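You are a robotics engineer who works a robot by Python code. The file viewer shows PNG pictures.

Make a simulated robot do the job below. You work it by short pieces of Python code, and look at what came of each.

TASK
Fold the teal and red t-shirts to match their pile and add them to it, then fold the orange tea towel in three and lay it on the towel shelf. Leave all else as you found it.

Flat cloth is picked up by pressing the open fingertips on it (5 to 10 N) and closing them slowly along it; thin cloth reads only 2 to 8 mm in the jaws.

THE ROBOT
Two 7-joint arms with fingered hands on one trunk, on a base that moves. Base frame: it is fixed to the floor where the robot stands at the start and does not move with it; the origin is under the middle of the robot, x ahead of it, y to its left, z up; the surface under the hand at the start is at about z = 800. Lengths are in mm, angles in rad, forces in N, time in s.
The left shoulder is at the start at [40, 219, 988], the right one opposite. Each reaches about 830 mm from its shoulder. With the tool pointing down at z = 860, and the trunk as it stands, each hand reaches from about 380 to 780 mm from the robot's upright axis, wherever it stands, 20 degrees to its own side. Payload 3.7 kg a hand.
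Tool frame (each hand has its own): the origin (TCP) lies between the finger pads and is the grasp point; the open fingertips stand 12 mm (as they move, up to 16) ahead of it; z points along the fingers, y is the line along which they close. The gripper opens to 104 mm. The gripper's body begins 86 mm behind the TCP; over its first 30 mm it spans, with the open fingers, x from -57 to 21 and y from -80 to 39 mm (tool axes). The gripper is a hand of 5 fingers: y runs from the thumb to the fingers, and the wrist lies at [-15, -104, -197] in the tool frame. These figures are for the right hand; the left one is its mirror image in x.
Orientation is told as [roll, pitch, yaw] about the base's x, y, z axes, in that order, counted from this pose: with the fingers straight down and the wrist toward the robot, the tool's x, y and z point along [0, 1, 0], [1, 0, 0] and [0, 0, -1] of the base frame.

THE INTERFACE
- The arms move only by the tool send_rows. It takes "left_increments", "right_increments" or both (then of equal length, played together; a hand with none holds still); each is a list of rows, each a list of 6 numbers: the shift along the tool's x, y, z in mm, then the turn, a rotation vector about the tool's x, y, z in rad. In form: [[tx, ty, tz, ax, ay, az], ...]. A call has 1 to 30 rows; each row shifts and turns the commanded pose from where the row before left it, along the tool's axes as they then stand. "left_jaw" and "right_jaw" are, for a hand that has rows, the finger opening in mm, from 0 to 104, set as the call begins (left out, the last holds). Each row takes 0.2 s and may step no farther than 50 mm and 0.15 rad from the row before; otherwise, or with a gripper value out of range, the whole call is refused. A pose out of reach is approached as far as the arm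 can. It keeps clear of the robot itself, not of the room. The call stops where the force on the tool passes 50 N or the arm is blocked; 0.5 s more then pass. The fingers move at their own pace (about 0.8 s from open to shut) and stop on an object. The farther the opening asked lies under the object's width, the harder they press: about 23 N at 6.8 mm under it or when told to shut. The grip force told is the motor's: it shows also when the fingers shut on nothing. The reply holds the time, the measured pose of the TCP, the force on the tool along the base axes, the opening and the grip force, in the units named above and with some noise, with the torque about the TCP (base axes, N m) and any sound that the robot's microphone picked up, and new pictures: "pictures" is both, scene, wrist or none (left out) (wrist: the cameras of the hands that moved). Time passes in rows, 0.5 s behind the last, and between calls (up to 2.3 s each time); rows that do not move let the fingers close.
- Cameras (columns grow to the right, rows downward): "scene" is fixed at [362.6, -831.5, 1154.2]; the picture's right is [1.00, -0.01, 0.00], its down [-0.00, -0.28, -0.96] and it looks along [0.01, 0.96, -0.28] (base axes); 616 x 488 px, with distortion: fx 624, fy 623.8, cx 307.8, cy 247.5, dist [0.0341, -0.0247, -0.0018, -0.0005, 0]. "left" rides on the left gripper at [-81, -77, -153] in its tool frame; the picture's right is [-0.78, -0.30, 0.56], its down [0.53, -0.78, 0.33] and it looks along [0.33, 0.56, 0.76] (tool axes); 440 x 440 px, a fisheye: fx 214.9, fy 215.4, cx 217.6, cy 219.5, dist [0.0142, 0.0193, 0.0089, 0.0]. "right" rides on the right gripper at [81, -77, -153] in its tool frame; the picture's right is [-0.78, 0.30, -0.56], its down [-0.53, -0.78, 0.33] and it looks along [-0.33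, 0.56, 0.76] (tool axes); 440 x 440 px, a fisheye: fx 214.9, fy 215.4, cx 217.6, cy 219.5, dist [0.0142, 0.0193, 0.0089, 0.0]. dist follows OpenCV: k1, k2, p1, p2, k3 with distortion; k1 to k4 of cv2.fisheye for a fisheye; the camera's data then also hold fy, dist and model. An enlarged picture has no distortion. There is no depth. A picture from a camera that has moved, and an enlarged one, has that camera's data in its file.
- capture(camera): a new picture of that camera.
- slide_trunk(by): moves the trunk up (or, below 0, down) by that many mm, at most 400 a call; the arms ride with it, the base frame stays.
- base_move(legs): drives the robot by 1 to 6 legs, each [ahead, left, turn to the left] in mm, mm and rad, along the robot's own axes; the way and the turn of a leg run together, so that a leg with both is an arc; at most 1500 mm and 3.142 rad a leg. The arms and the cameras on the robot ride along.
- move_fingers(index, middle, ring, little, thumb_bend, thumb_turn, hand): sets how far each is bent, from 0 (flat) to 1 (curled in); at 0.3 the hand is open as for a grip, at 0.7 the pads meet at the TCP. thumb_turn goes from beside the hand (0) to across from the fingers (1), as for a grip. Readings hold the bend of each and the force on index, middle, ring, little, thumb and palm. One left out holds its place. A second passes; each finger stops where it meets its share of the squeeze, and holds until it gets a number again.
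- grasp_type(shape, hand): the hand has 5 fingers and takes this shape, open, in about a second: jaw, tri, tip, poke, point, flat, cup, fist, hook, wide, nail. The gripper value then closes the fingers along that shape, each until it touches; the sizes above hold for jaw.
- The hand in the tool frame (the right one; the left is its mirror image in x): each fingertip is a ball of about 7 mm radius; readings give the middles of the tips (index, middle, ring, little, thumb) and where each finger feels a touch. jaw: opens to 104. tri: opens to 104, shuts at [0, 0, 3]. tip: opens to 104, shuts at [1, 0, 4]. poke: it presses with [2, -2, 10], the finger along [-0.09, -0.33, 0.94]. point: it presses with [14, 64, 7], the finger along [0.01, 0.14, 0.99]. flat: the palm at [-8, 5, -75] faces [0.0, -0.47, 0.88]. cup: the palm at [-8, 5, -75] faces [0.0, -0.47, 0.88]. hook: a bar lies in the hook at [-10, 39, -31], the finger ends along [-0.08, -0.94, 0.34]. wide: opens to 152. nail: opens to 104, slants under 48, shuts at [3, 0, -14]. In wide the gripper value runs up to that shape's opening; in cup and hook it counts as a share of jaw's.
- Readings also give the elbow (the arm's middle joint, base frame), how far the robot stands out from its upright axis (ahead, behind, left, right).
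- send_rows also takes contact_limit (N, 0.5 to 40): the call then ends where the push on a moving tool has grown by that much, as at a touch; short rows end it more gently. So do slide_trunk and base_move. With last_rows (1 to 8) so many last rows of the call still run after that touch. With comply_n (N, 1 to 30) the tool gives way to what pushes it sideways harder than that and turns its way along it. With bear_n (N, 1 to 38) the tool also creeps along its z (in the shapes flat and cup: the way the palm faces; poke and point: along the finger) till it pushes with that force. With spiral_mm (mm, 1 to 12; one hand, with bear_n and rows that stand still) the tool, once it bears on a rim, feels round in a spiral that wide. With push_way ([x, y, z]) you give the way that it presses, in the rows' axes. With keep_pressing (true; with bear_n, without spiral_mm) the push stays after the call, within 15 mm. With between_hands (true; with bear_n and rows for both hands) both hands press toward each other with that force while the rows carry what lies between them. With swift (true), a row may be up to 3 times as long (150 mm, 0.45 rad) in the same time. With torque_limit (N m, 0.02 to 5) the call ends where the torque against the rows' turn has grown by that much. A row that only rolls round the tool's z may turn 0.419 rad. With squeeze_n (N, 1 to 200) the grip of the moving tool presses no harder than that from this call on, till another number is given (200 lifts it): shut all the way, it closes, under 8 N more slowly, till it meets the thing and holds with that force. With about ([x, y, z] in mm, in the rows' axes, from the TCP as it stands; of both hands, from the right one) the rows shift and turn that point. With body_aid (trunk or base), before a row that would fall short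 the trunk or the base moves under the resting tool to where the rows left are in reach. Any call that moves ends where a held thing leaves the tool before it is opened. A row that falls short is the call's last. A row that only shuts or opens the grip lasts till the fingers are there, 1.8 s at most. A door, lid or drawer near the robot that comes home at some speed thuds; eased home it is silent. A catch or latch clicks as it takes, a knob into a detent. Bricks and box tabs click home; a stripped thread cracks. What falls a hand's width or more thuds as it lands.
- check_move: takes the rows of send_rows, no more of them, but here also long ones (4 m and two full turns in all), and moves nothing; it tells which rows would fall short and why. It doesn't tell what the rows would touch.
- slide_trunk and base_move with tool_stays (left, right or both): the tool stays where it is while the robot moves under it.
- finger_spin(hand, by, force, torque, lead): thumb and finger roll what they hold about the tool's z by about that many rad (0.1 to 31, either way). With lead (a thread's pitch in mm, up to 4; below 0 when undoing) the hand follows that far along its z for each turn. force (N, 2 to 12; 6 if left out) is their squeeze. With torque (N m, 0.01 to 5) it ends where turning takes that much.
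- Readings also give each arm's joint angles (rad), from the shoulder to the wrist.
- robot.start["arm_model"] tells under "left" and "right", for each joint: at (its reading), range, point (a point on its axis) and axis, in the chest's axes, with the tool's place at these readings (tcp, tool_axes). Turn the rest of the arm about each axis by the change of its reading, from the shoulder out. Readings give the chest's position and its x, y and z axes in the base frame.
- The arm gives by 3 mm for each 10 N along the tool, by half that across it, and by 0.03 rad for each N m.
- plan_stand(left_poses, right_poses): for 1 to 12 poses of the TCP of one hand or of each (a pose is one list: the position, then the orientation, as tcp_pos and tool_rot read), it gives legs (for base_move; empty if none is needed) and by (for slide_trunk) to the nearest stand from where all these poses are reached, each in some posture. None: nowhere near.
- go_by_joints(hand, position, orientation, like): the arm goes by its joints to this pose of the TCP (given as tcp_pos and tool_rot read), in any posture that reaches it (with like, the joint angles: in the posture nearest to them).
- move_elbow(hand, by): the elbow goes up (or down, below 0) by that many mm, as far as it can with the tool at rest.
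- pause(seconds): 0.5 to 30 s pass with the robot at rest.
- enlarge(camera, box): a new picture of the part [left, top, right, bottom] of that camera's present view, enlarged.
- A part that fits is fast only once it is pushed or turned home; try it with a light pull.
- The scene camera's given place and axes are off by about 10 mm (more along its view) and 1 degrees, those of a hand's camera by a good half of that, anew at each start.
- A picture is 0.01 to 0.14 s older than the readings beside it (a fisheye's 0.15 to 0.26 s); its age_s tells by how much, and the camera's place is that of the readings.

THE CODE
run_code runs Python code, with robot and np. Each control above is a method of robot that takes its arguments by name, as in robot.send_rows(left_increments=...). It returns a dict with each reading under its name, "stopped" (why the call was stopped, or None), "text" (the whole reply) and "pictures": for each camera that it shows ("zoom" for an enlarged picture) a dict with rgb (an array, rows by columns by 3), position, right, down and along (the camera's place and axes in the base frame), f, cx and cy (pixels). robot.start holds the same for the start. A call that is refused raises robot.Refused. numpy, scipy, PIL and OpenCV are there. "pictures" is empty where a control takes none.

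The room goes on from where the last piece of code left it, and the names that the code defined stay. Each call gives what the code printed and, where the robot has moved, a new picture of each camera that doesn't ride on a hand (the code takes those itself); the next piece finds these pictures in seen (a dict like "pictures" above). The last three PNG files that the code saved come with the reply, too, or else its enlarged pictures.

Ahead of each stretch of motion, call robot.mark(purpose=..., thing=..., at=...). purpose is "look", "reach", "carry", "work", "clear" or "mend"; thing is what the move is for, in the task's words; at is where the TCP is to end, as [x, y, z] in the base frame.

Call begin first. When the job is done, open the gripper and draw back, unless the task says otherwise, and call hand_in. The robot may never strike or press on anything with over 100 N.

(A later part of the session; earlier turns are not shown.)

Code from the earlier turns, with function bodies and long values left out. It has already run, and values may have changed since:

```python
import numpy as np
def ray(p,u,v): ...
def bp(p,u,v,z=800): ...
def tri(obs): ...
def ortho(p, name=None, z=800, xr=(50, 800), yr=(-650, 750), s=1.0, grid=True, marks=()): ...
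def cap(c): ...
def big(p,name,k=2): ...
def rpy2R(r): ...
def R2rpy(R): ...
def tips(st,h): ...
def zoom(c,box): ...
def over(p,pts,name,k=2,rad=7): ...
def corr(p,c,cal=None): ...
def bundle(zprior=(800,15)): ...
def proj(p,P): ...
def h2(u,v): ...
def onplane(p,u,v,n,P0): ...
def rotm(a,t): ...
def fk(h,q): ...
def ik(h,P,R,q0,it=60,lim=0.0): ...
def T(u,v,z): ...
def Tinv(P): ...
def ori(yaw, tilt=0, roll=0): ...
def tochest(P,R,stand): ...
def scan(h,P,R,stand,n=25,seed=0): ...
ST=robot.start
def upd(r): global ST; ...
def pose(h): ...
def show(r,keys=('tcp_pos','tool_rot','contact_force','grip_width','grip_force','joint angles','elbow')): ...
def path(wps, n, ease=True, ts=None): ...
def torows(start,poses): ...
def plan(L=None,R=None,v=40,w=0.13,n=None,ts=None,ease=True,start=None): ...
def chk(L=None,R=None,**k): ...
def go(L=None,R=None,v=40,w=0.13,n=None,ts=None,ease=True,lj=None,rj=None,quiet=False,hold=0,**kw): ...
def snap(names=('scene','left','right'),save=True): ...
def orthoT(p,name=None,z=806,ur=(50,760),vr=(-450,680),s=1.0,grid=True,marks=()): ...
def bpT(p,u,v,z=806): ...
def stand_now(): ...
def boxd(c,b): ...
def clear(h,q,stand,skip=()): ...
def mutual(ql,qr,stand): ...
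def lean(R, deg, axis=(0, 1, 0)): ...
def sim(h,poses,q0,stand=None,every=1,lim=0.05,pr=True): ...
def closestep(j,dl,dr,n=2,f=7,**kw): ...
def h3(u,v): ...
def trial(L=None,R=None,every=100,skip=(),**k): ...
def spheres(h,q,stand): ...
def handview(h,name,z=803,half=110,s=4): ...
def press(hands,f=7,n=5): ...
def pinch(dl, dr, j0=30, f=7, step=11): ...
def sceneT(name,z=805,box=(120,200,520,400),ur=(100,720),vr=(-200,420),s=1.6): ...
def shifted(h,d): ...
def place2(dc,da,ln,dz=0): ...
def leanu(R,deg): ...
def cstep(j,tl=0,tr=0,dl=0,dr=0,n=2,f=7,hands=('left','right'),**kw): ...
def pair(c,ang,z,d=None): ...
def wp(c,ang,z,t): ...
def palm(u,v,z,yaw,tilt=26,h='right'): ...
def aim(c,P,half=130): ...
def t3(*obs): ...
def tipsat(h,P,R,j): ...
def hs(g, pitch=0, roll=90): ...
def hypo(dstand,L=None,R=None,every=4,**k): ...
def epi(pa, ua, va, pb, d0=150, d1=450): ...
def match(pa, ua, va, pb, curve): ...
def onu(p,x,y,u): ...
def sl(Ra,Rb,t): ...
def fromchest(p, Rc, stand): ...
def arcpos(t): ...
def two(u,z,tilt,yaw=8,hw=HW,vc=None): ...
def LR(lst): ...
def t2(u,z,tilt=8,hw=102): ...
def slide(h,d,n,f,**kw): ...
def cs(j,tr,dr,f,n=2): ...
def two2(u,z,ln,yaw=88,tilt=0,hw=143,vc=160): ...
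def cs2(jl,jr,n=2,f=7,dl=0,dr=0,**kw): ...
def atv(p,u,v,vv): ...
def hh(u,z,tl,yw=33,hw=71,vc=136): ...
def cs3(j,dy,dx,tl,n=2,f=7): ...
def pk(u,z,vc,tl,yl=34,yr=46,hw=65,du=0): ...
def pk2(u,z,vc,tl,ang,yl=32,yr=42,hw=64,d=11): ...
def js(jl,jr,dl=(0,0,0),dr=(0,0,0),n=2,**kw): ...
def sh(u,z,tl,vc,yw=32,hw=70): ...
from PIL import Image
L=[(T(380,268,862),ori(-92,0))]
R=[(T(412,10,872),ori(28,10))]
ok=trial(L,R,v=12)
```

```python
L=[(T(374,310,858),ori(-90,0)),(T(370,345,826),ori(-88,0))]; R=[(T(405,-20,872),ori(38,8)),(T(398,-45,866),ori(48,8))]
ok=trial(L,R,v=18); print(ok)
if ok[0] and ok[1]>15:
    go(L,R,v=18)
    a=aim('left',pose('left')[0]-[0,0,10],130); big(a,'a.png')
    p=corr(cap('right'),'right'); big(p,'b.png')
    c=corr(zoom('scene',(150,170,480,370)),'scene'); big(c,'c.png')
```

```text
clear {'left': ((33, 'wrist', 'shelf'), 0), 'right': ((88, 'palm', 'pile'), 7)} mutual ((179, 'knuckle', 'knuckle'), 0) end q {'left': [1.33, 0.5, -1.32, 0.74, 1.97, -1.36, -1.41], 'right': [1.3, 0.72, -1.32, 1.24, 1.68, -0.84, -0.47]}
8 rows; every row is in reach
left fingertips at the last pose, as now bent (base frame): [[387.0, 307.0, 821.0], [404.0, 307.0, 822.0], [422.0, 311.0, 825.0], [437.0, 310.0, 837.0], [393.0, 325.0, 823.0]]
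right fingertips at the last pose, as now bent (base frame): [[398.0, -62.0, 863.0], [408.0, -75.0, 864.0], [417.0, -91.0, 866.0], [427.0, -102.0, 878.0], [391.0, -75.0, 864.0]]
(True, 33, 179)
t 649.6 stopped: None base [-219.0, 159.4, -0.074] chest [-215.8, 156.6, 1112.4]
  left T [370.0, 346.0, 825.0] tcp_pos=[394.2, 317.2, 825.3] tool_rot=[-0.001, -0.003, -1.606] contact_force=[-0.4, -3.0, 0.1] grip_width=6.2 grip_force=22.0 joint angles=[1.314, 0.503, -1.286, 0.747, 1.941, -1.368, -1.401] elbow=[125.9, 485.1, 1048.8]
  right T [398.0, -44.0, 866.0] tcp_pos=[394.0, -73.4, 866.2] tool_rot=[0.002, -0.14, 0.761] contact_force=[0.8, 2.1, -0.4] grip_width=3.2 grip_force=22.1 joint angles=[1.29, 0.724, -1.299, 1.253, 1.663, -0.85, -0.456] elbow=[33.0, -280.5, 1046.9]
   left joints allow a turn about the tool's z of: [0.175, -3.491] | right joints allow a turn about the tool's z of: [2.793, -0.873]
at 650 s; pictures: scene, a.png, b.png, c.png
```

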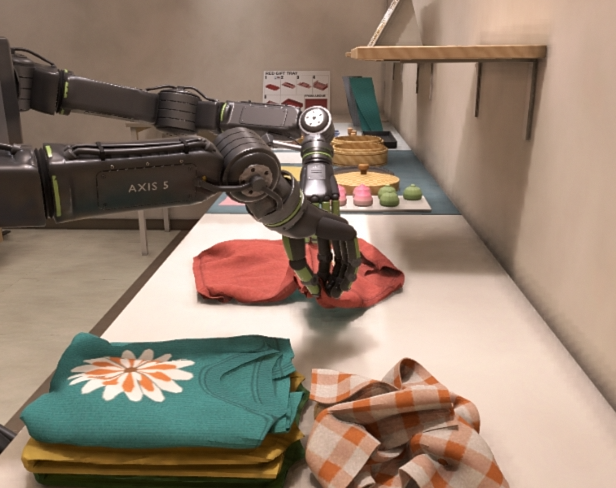

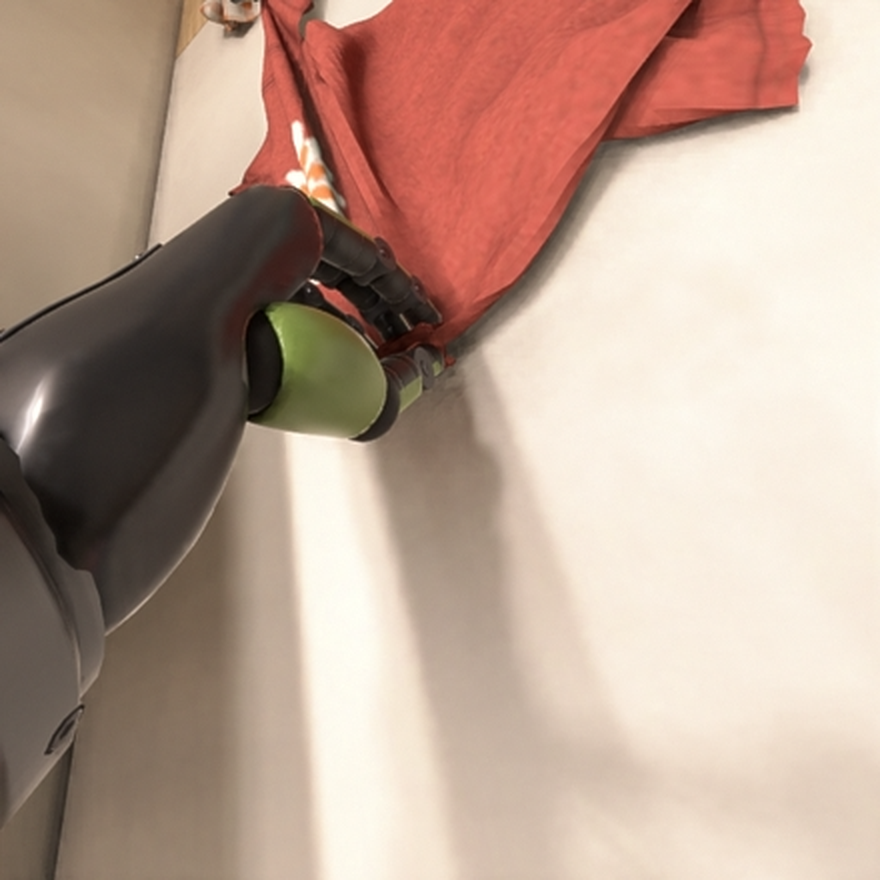

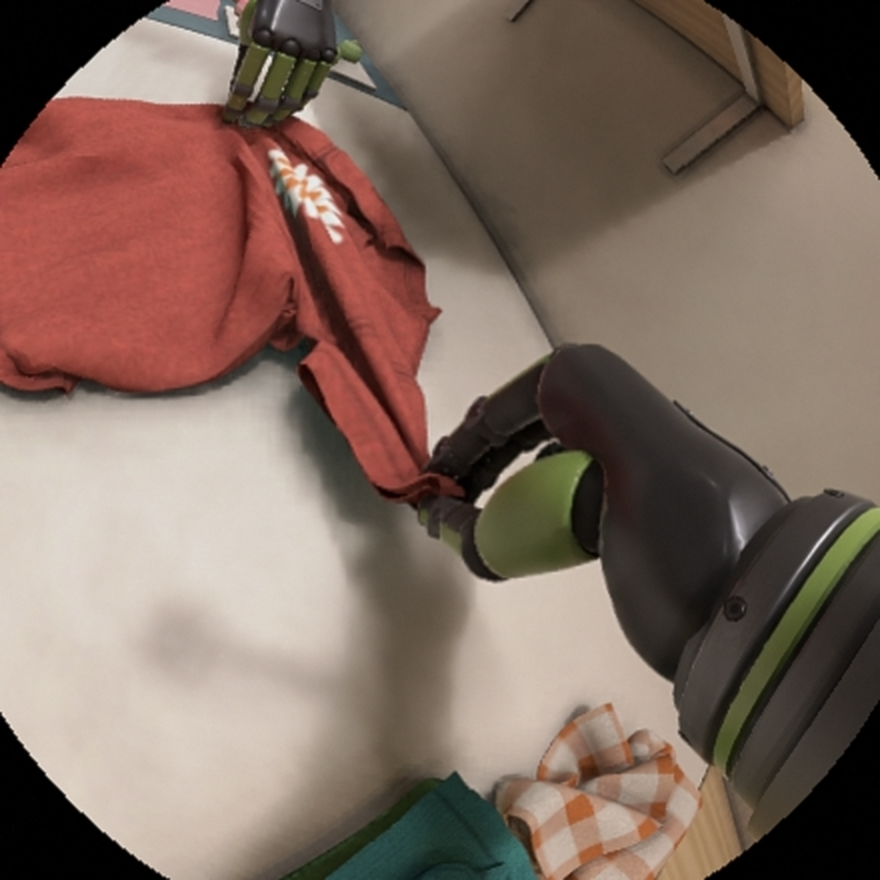

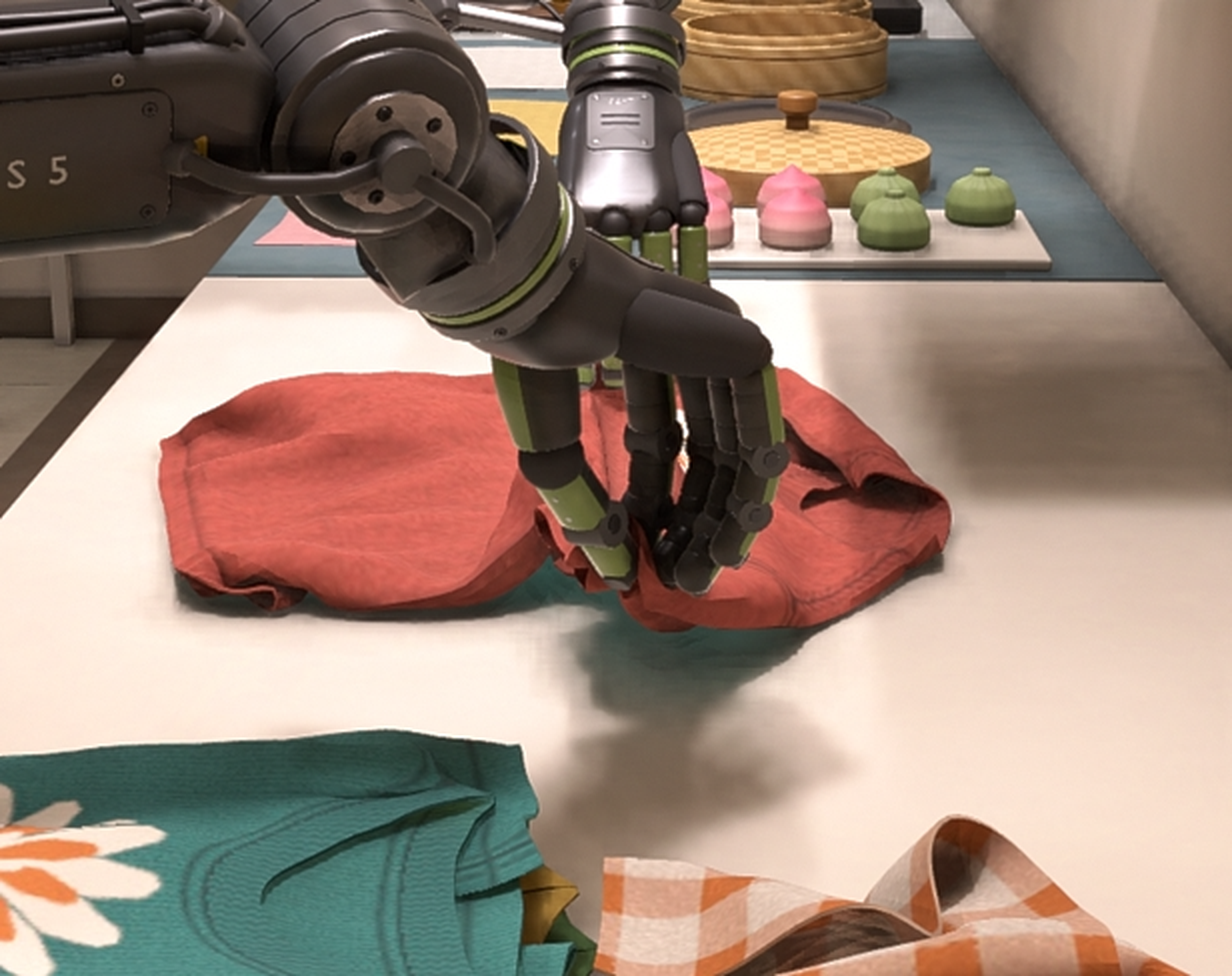

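```python
go([(T(370,347,822),ori(-88,0))],[(T(398,-75,866),ori(48,8))],n=4,lj=16)
a=aim('left',pose('left')[0]-[0,0,10],70); big(a,'a.png')
c=aim('right',pose('left')[0]-[0,0,5],110); big(c,'c.png')
```

```text
t 651.5 stopped: None base [-219.0, 159.4, -0.074] chest [-215.7, 156.6, 1112.1]
  left T [369.0, 348.0, 823.0] tcp_pos=[393.8, 319.5, 822.9] tool_rot=[-0.003, 0.002, -1.605] contact_force=[0.2, 0.2, -0.3] grip_width=17.1 grip_force=0.0 joint angles=[1.311, 0.501, -1.286, 0.738, 1.939, -1.368, -1.407] elbow=[125.1, 485.0, 1046.3]
  right T [399.0, -75.0, 866.0] tcp_pos=[391.9, -104.8, 866.5] tool_rot=[0.002, -0.14, 0.761] contact_force=[-0.2, -0.7, -0.4] grip_width=3.1 grip_force=21.7 joint angles=[1.292, 0.77, -1.297, 1.222, 1.735, -0.866, -0.548] elbow=[22.4, -287.7, 1051.6]
   left joints allow a turn about the tool's z of: [0.175, -3.491] | right joints allow a turn about the tool's z of: [2.793, -0.698]
at 651 s; pictures: scene, a.png, c.png
```

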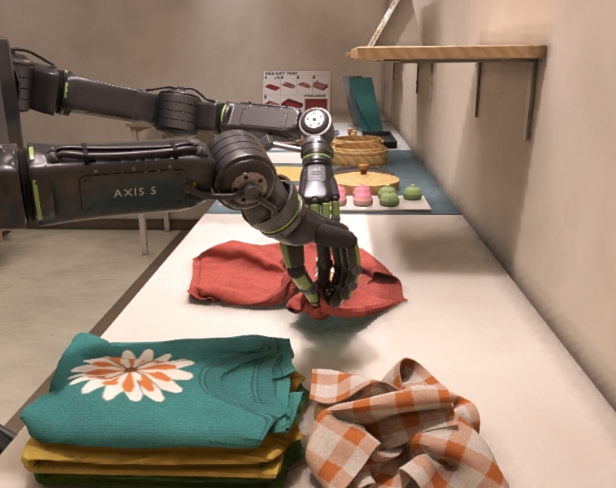

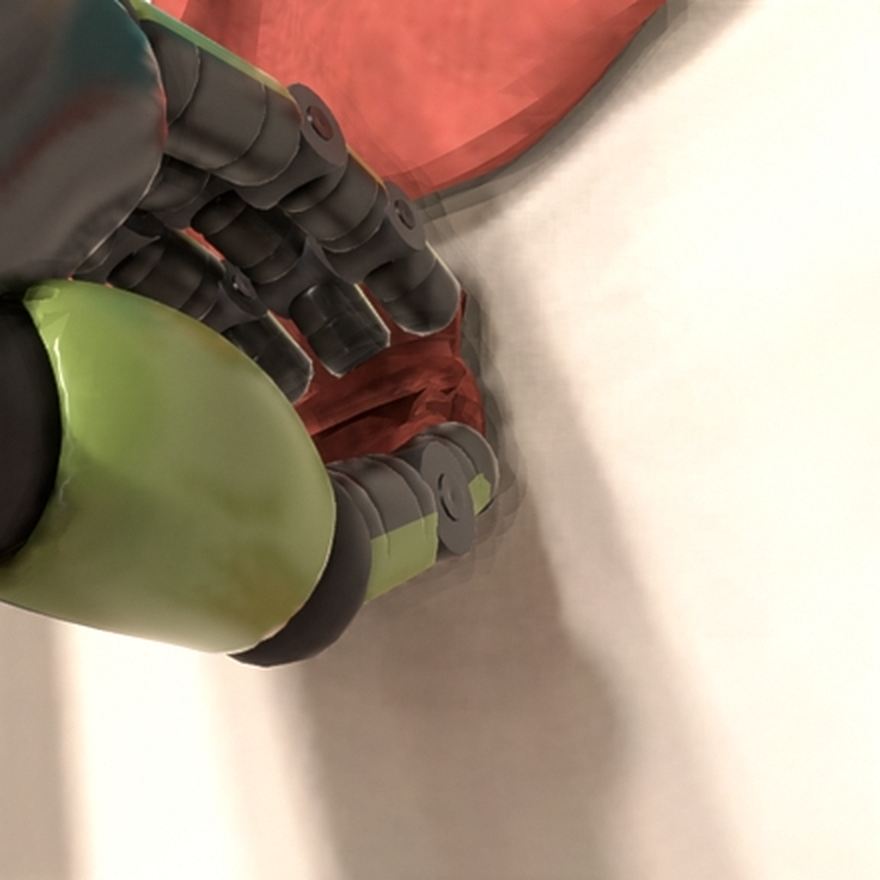

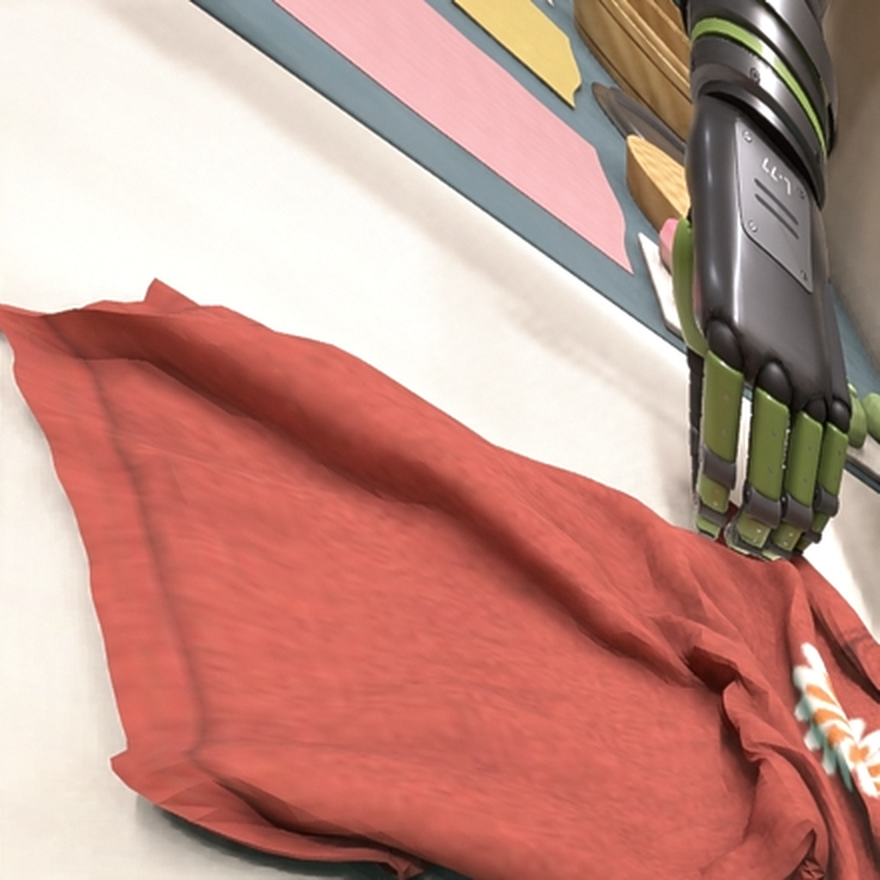

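```python
handview('left','a.png',z=807,half=90,s=5)
print(np.round([Tinv(t) for t in tips(ST,'left')]))
```

```text
[[364. 332. 820.]
 [380. 334. 819.]
 [398. 334. 823.]
 [412. 331. 835.]
 [368. 363. 820.]]
at 651 s; pictures: a.png
```

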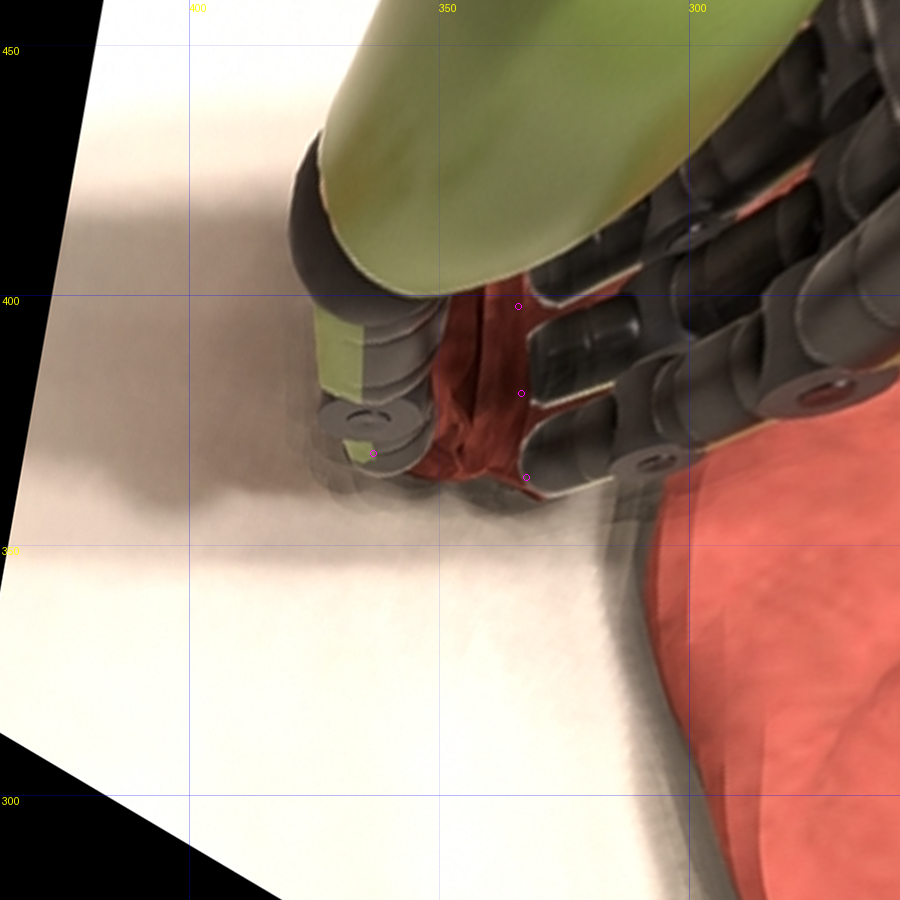

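```python
go([(T(376,346,828),ori(-88,0)),(T(381,344,821),ori(-88,0)),(T(381,344,815),ori(-88,0))],None,n=4,lj=33,quiet=True)
def c1(h,j,n=2,f=7,d=0,**kw):
    r=upd(robot.send_rows(**{h+'_increments':[[0,d/n,0,0,0,0]]*n,h+'_jaw':j},bear_n=f,**kw))
    print(j,np.round(Tinv(r[h+'_tcp_pos'])).tolist(),r[h+'_contact_force'],r[h+'_grip_width'],r[h+'_grip_force'],np.round(tips(ST,h)[[0,1,4],2]-7,1).tolist(),r['stopped']); return r
c1('left',33,n=3,f=6,squeeze_n=22); c1('left',22,f=6); c1('left',12,f=6); c1('left',0,n=3,f=6)
go([(T(378,356,858),ori(-84,4))],None,v=14)
a=aim('left',pose('left')[0]-[0,0,20],90); big(a,'a.png')
c=aim('right',pose('left')[0]-[0,0,25],110); big(c,'c.png')
```

```text
33 [383.0, 342.0, 812.0] [0.0, -0.4, 6.4] 33.2 0.1 [801.3, 802.6, 801.1] None
22 [383.0, 343.0, 811.0] [0.9, -0.2, 3.6] 20.6 8.4 [802.4, 801.9, 806.8] None
12 [383.0, 341.0, 811.0] [-0.5, -1.2, 6.6] 9.2 2.4 [800.0, 801.6, 803.1] None
0 [383.0, 341.0, 811.0] [0.6, 0.7, 6.8] 1.7 21.9 [801.0, 801.9, 804.5] None
t 658.9 stopped: None base [-219.0, 159.4, -0.074] chest [-216.8, 156.5, 1113.3]
  left T [378.0, 359.0, 856.0] tcp_pos=[403.8, 330.2, 856.0] tool_rot=[-0.004, -0.07, -1.542] contact_force=[-0.6, 0.0, -0.8] grip_width=0.0 grip_force=22.3 joint angles=[1.332, 0.532, -1.211, 0.728, 1.958, -1.401, -1.372] elbow=[122.6, 499.0, 1054.2]
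  right T [399.0, -75.0, 866.0] tcp_pos=[391.9, -104.6, 866.3] tool_rot=[0.002, -0.138, 0.761] contact_force=[0.1, 0.0, 0.0] grip_width=3.1 grip_force=22.2 joint angles=[1.292, 0.768, -1.297, 1.222, 1.735, -0.867, -0.548] elbow=[22.4, -287.7, 1051.6]
   left joints allow a turn about the tool's z of: [0.175, -3.491]
at 659 s; pictures: scene, a.png, c.png
```

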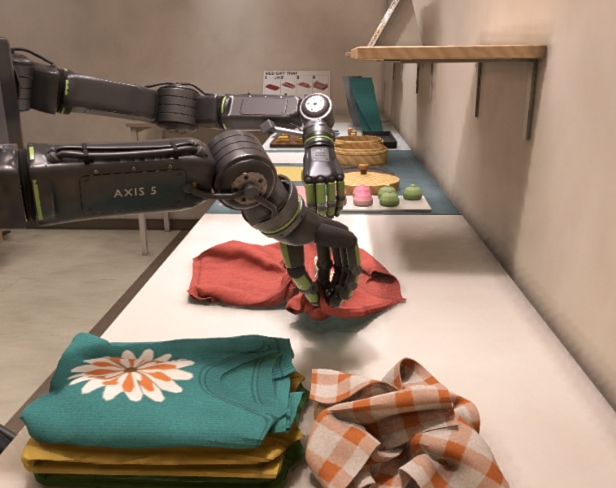

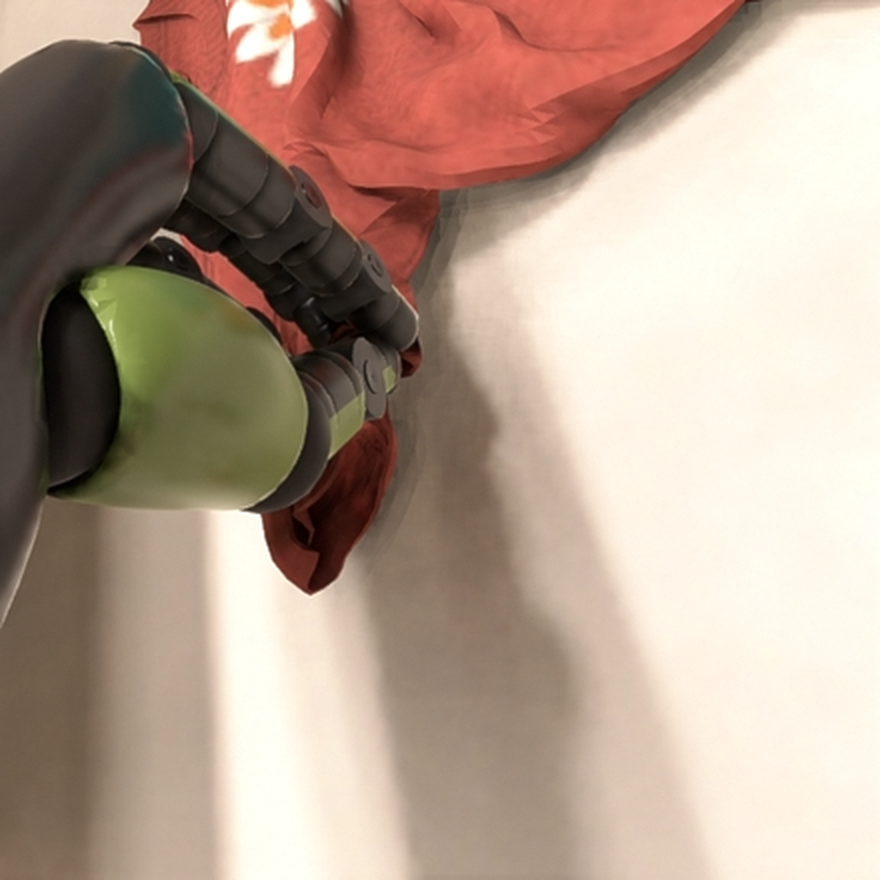

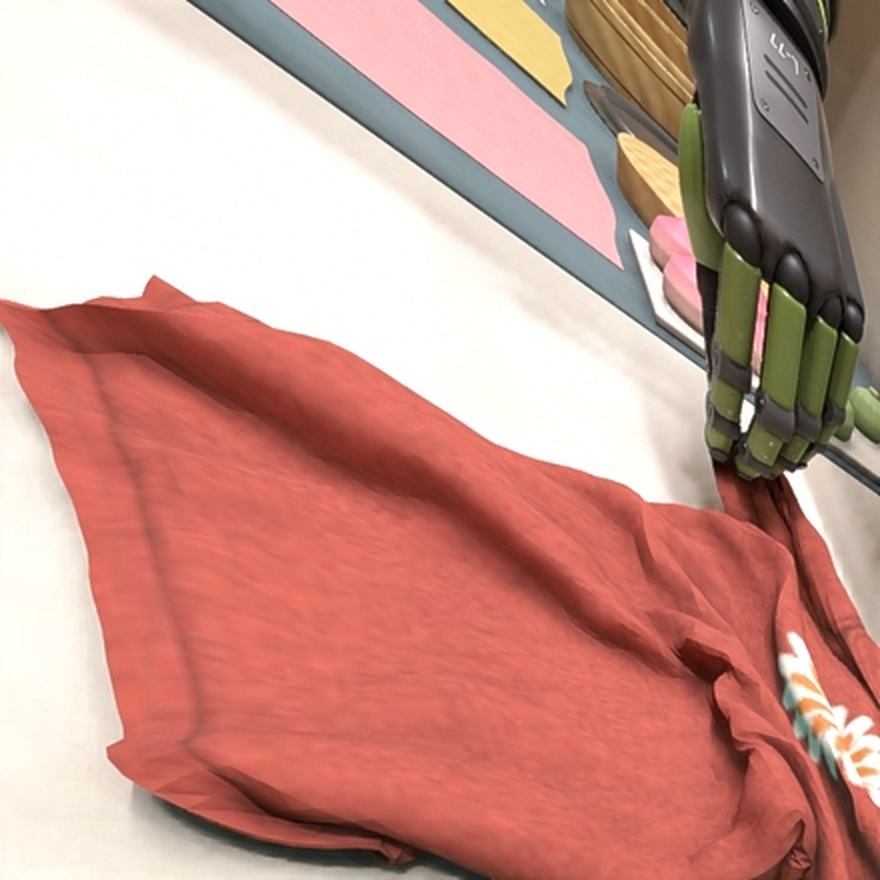

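```python
L=[(T(340,380,990),ori(-68,8)),(T(280,392,1150),ori(-55,20)),(T(245,395,1285),ori(-48,32))]
R=[(T(345,-70,990),ori(50,10)),(T(280,-64,1150),ori(50,20)),(T(245,-62,1285),ori(48,32))]
ok=trial(L,R,v=36); print(ok)
if ok[0] and ok[1]>15:
    go(L,R,v=36)
    P=snap(save=True)
```

```text
clear {'left': ((44, 'wrist', 'shelf'), 2), 'right': ((79, 'palm', 'pile'), 0)} mutual ((345, 'fingers', 'fingers'), 0) end q {'left': [1.85, 1.09, -0.94, 1.55, 1.99, -1.26, -0.17], 'right': [1.88, 1.03, -0.99, 1.64, 1.92, -1.19, -0.03]}
16 rows; every row is in reach
left fingertips at the last pose, as now bent (base frame): [[274.0, 366.0, 1283.0], [288.0, 372.0, 1285.0], [295.0, 389.0, 1285.0], [305.0, 402.0, 1296.0], [276.0, 376.0, 1282.0]]
right fingertips at the last pose, as now bent (base frame): [[242.0, -68.0, 1286.0], [252.0, -82.0, 1286.0], [260.0, -97.0, 1286.0], [267.0, -111.0, 1297.0], [236.0, -80.0, 1281.0]]
(True, 44, 345)
t 663.0 stopped: None base [-219.0, 159.4, -0.074] chest [-217.1, 156.6, 1112.9]
  left T [245.0, 392.0, 1284.0] tcp_pos=[273.6, 373.2, 1284.3] tool_rot=[-0.004, -0.554, -0.911] contact_force=[-0.1, -0.1, 0.4] grip_width=0.0 grip_force=21.5 joint angles=[1.869, 1.089, -0.96, 1.546, 2.002, -1.262, -0.168] elbow=[7.3, 634.5, 1170.9]
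  right T [243.0, -62.0, 1284.0] tcp_pos=[237.8, -80.0, 1283.5] tool_rot=[-0.002, -0.561, 0.766] contact_force=[-0.4, -0.1, -0.2] grip_width=3.1 grip_force=22.0 joint angles=[1.871, 1.03, -0.965, 1.651, 1.915, -1.19, -0.021] elbow=[-46.5, -339.7, 1172.8]
   left joints allow a turn about the tool's z of: [1.222, -2.967] | right joints allow a turn about the tool's z of: [3.142, -1.396]
at 664 s; pictures: scene, scene.png, left.png, right.png
```

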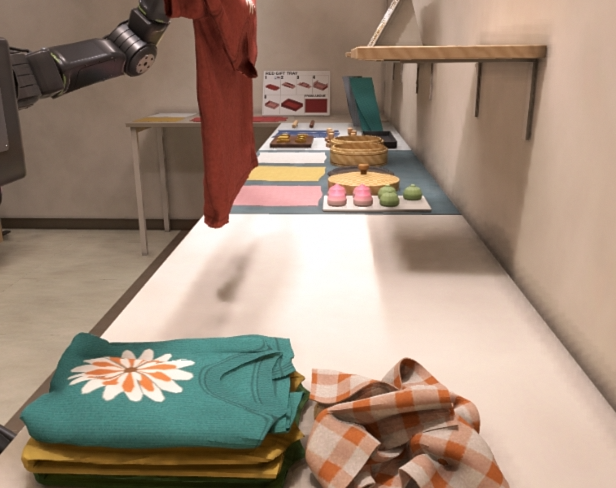

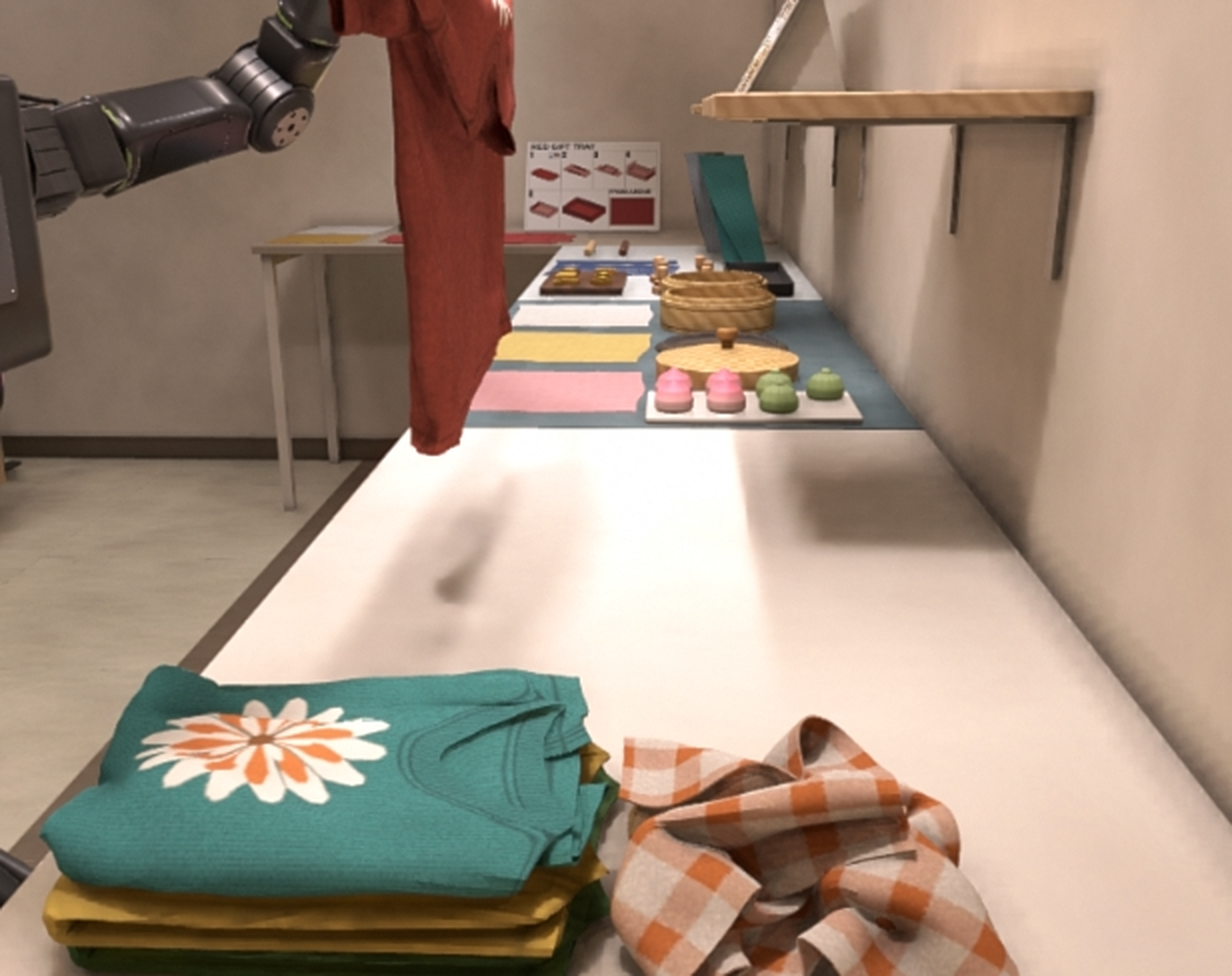

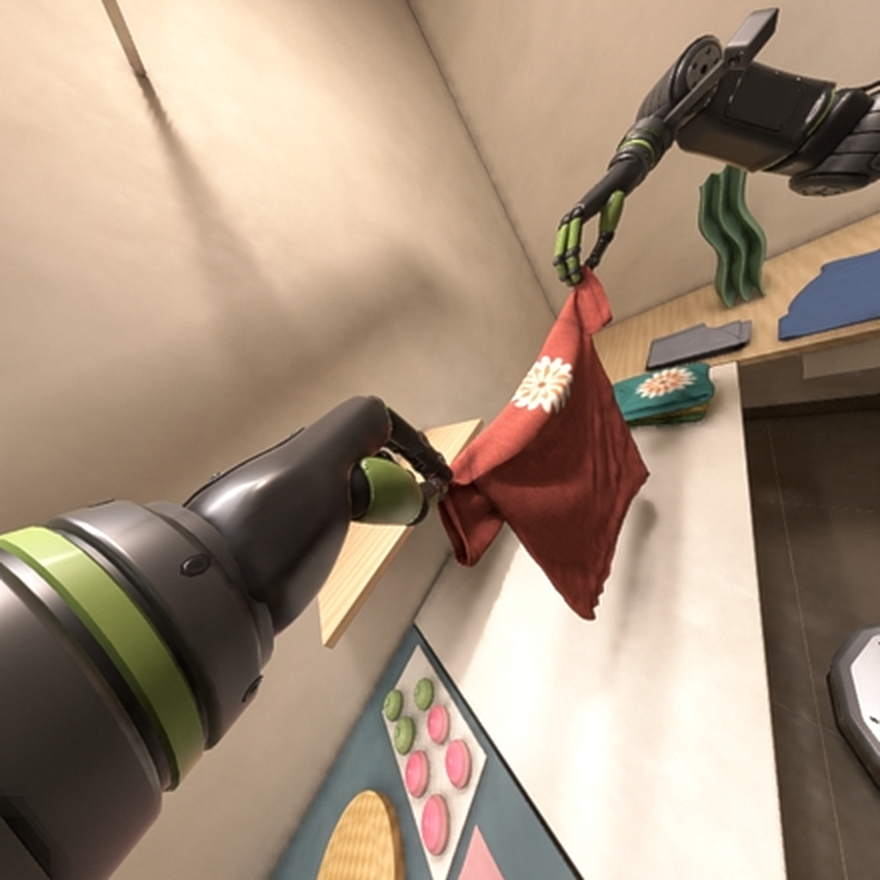

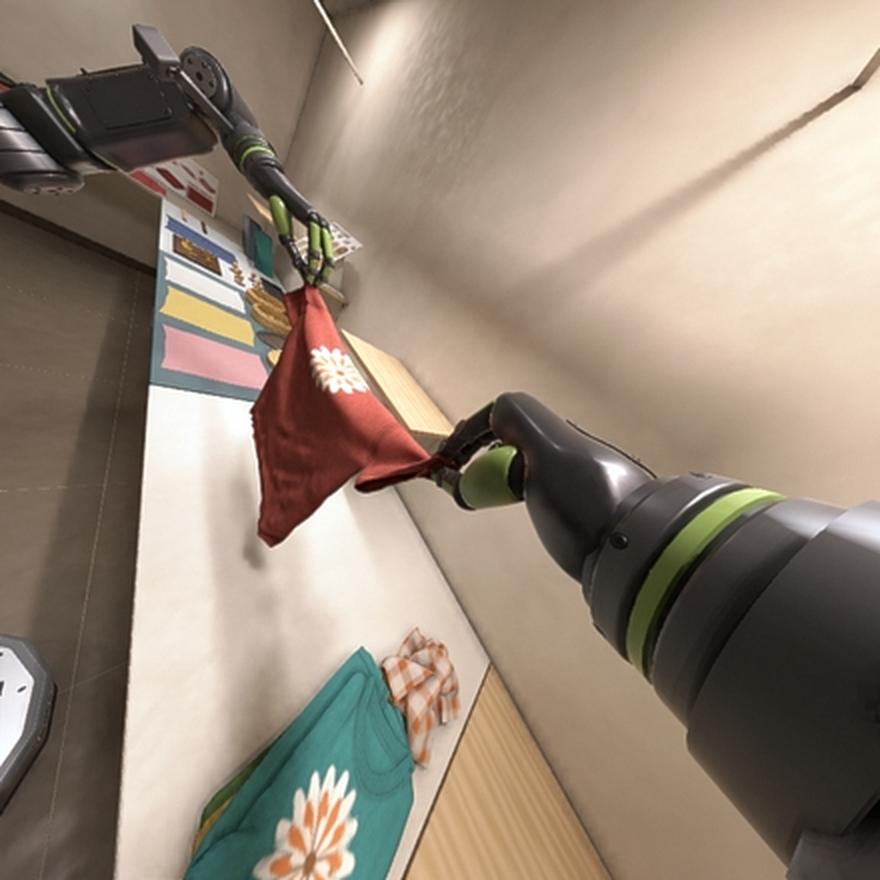

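```python
print(t3((P['left'],648,474),(P['right'],275,546),(P['scene'],440,455)))
print(t3((P['left'],592,618),(P['right'],252,410),(P['scene'],511,330)))
a=aim('left',T(240,165,900),260); big(a,'a.png'); b=aim('right',T(240,165,900),260); big(b,'b.png')
c=aim('scene',T(240,165,1050),260); big(c,'c.png')
```

```text
(array([238.2,  70.8, 909.9]), [[-6.0, -2.0], [-3.0, -1.0], [-6.0, 5.0]])
(array([247.9, 384.8, 957.4]), [[-5.0, -1.0], [1.0, 1.0], [-7.0, 1.0]])
at 665 s; pictures: a.png, b.png, c.png
```

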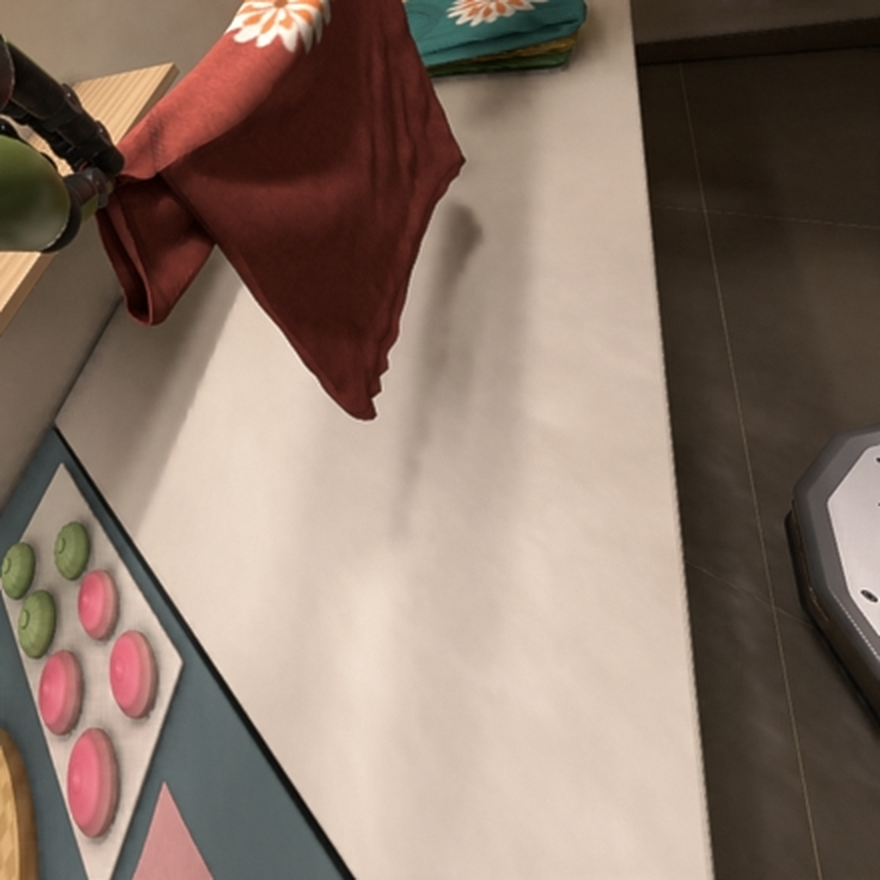

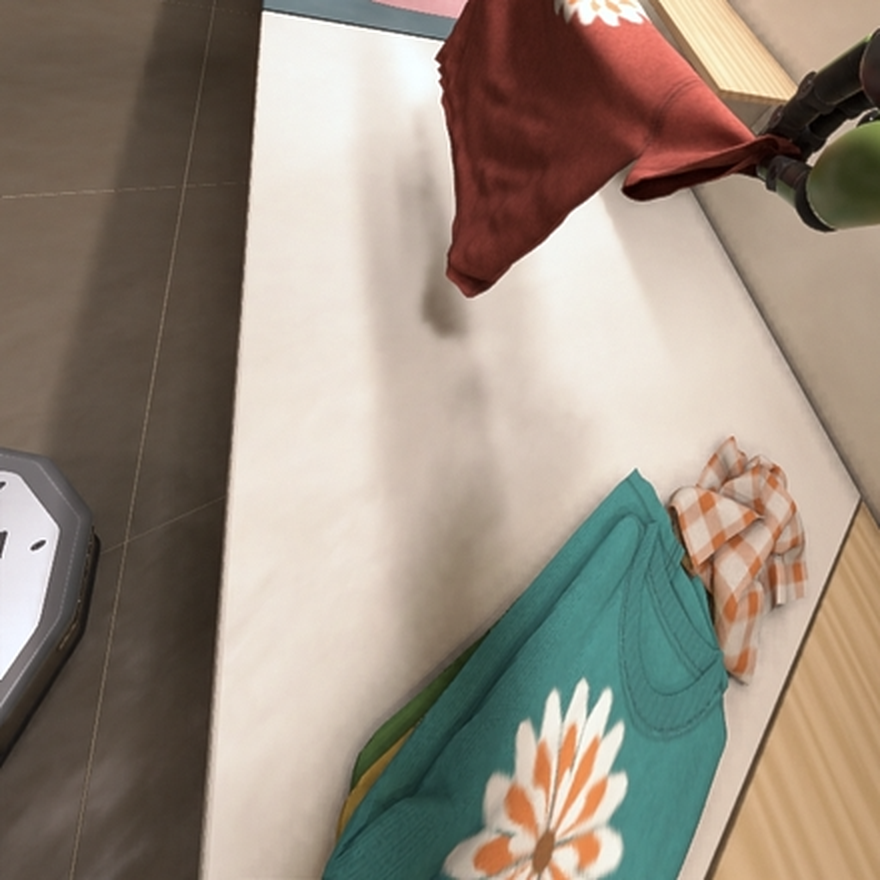

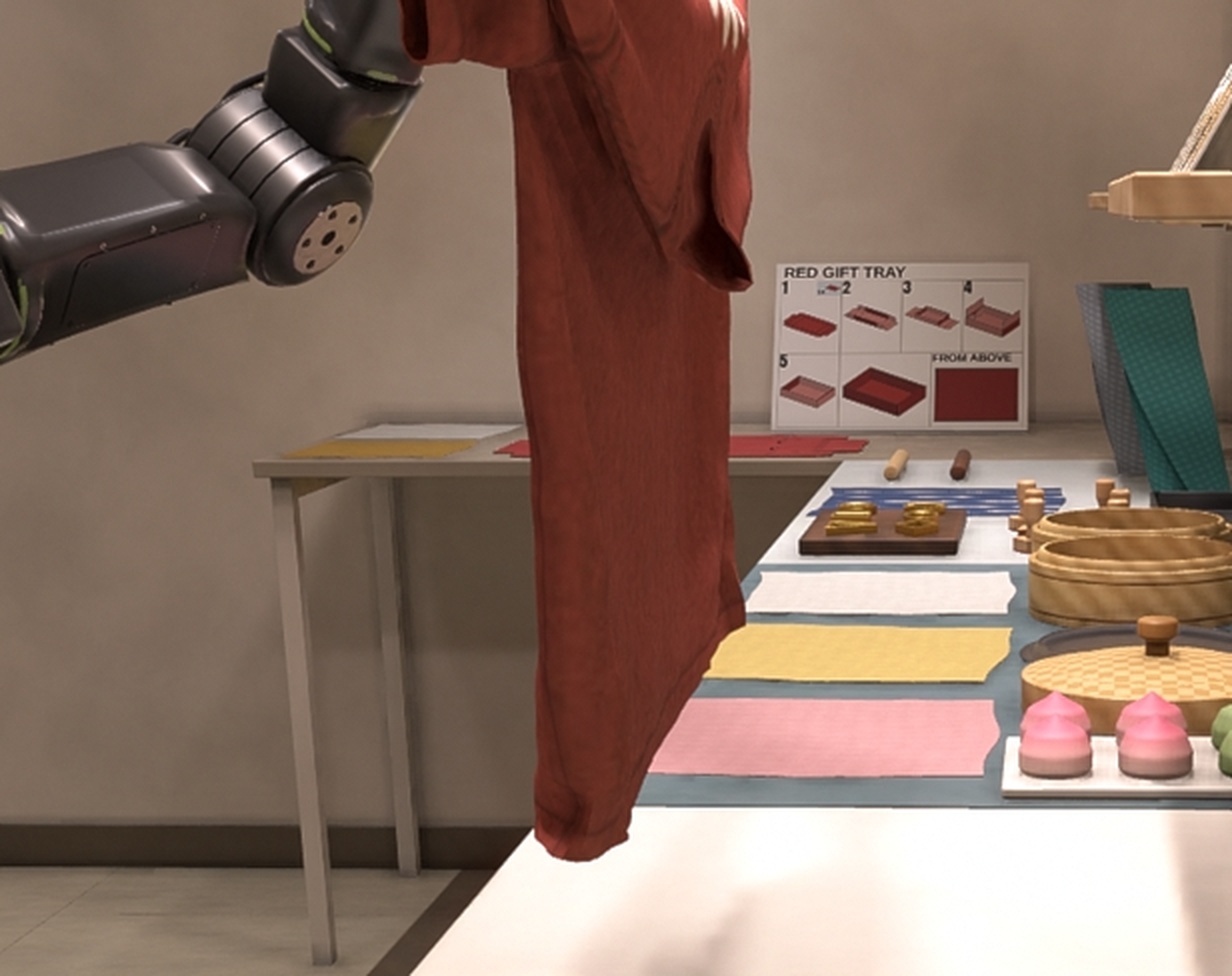

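```python
L=[(T(185,385,1190),ori(-48,24)),(T(192,385,1135),ori(-46,22)),(T(275,385,1060),ori(-42,24)),(T(380,385,965),ori(-38,24)),(T(470,385,885),ori(-36,20)),(T(497,385,850),ori(-36,16))]
R=[(T(185,-68,1232),ori(48,26)),(T(192,-68,1180),ori(46,24)),(T(278,-68,1102),ori(42,24)),(T(392,-68,1000),ori(38,24)),(T(495,-68,905),ori(36,20)),(T(535,-68,852),ori(36,18))]
ok=trial(L,R,v=28); print(ok)
```

```text
clear {'left': ((78, 'knuckle', 'shelf'), 18), 'right': ((57, 'wrist', 'pile'), 26)} mutual ((388, 'fingers', 'fingers'), 26) end q {'left': [1.29, 0.5, -1.21, 0.61, 1.89, -0.76, -0.85], 'right': [1.27, 0.34, -1.08, 0.45, 1.81, -0.75, -0.91]}
27 rows; right hand would fall short: row 26, 27 (row 26: the arm is stretched; short by 6.0 mm and 0.0 rad; the last pose is in reach with the trunk moved by -50.0 mm; with body_aid the robot looks for a place from which the rows are in reach)
left fingertips at the last pose, as now bent (base frame): [[528.0, 341.0, 849.0], [542.0, 349.0, 849.0], [544.0, 368.0, 852.0], [553.0, 381.0, 864.0], [528.0, 352.0, 851.0]]
right fingertips at the last pose, as now bent (base frame): [[535.0, -97.0, 852.0], [542.0, -113.0, 852.0], [547.0, -130.0, 854.0], [552.0, -144.0, 866.0], [526.0, -108.0, 851.0]]
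(False, 57, 388)
at 665 s; pictures: scene
```

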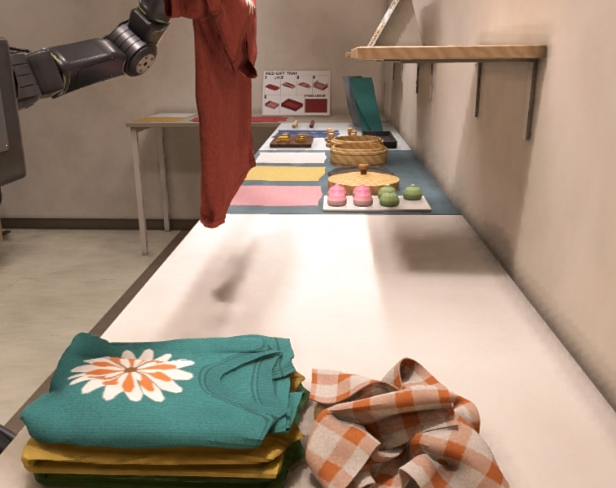

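```python
L=[(T(185,388,1190),ori(-48,24)),(T(192,388,1135),ori(-46,22)),(T(275,388,1060),ori(-42,24)),(T(380,388,965),ori(-38,24)),(T(455,388,895),ori(-36,20)),(T(480,388,858),ori(-36,16))]
R=[(T(185,-65,1232),ori(48,26)),(T(192,-65,1180),ori(46,24)),(T(278,-65,1102),ori(42,24)),(T(392,-65,1000),ori(38,22)),(T(480,-62,915),ori(34,18)),(T(512,-60,870),ori(32,14))]
ok=trial(L,R,v=28); print(ok)
if ok[0] and ok[1]>15:
    go(L,R,v=28)
    ps=sceneT('s.png',z=805,ur=(100,720),vr=(-150,470),s=1.5); big(ps,'a.png')
    pl=corr(cap('left'),'left'); pr=corr(cap('right'),'right')
    Image.fromarray(np.hstack([np.array(Image.fromarray(p['rgb']).resize((880,880),Image.LANCZOS)) for p in (pl,pr)])).save('h.png')
```

```text
clear {'left': ((78, 'knuckle', 'shelf'), 18), 'right': ((91, 'flange', 'pile'), 25)} mutual ((393, 'cam', 'cam'), 25) end q {'left': [1.28, 0.6, -1.25, 0.81, 1.85, -0.72, -0.72], 'right': [1.34, 0.41, -1.25, 0.62, 1.7, -0.73, -0.58]}
26 rows; every row is in reach
left fingertips at the last pose, as now bent (base frame): [[511.0, 345.0, 857.0], [525.0, 354.0, 857.0], [528.0, 372.0, 860.0], [537.0, 385.0, 872.0], [511.0, 356.0, 859.0]]
right fingertips at the last pose, as now bent (base frame): [[513.0, -88.0, 869.0], [519.0, -104.0, 870.0], [523.0, -121.0, 872.0], [528.0, -135.0, 884.0], [504.0, -99.0, 869.0]]
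(True, 78, 393)
t 670.9 stopped: None base [-219.0, 159.4, -0.074] chest [-215.9, 156.5, 1112.4]
  left T [481.0, 391.0, 859.0] tcp_pos=[508.7, 354.2, 859.0] tool_rot=[0.006, -0.29, -0.705] contact_force=[0.3, -0.2, -0.5] grip_width=0.0 grip_force=22.1 joint angles=[1.264, 0.613, -1.21, 0.833, 1.815, -0.724, -0.714] elbow=[108.9, 518.5, 1038.0]
  right T [513.0, -61.0, 871.0] tcp_pos=[507.1, -98.4, 870.9] tool_rot=[-0.001, -0.245, 0.488] contact_force=[-0.5, 0.0, -0.6] grip_width=3.0 grip_force=21.6 joint angles=[1.339, 0.429, -1.236, 0.667, 1.672, -0.73, -0.55] elbow=[83.1, -202.2, 1050.1]
   left joints allow a turn about the tool's z of: [0.349, -0.175] | right joints allow a turn about the tool's z of: [0.0, 0.0]
at 672 s; pictures: scene, s.png, a.png, h.png
```

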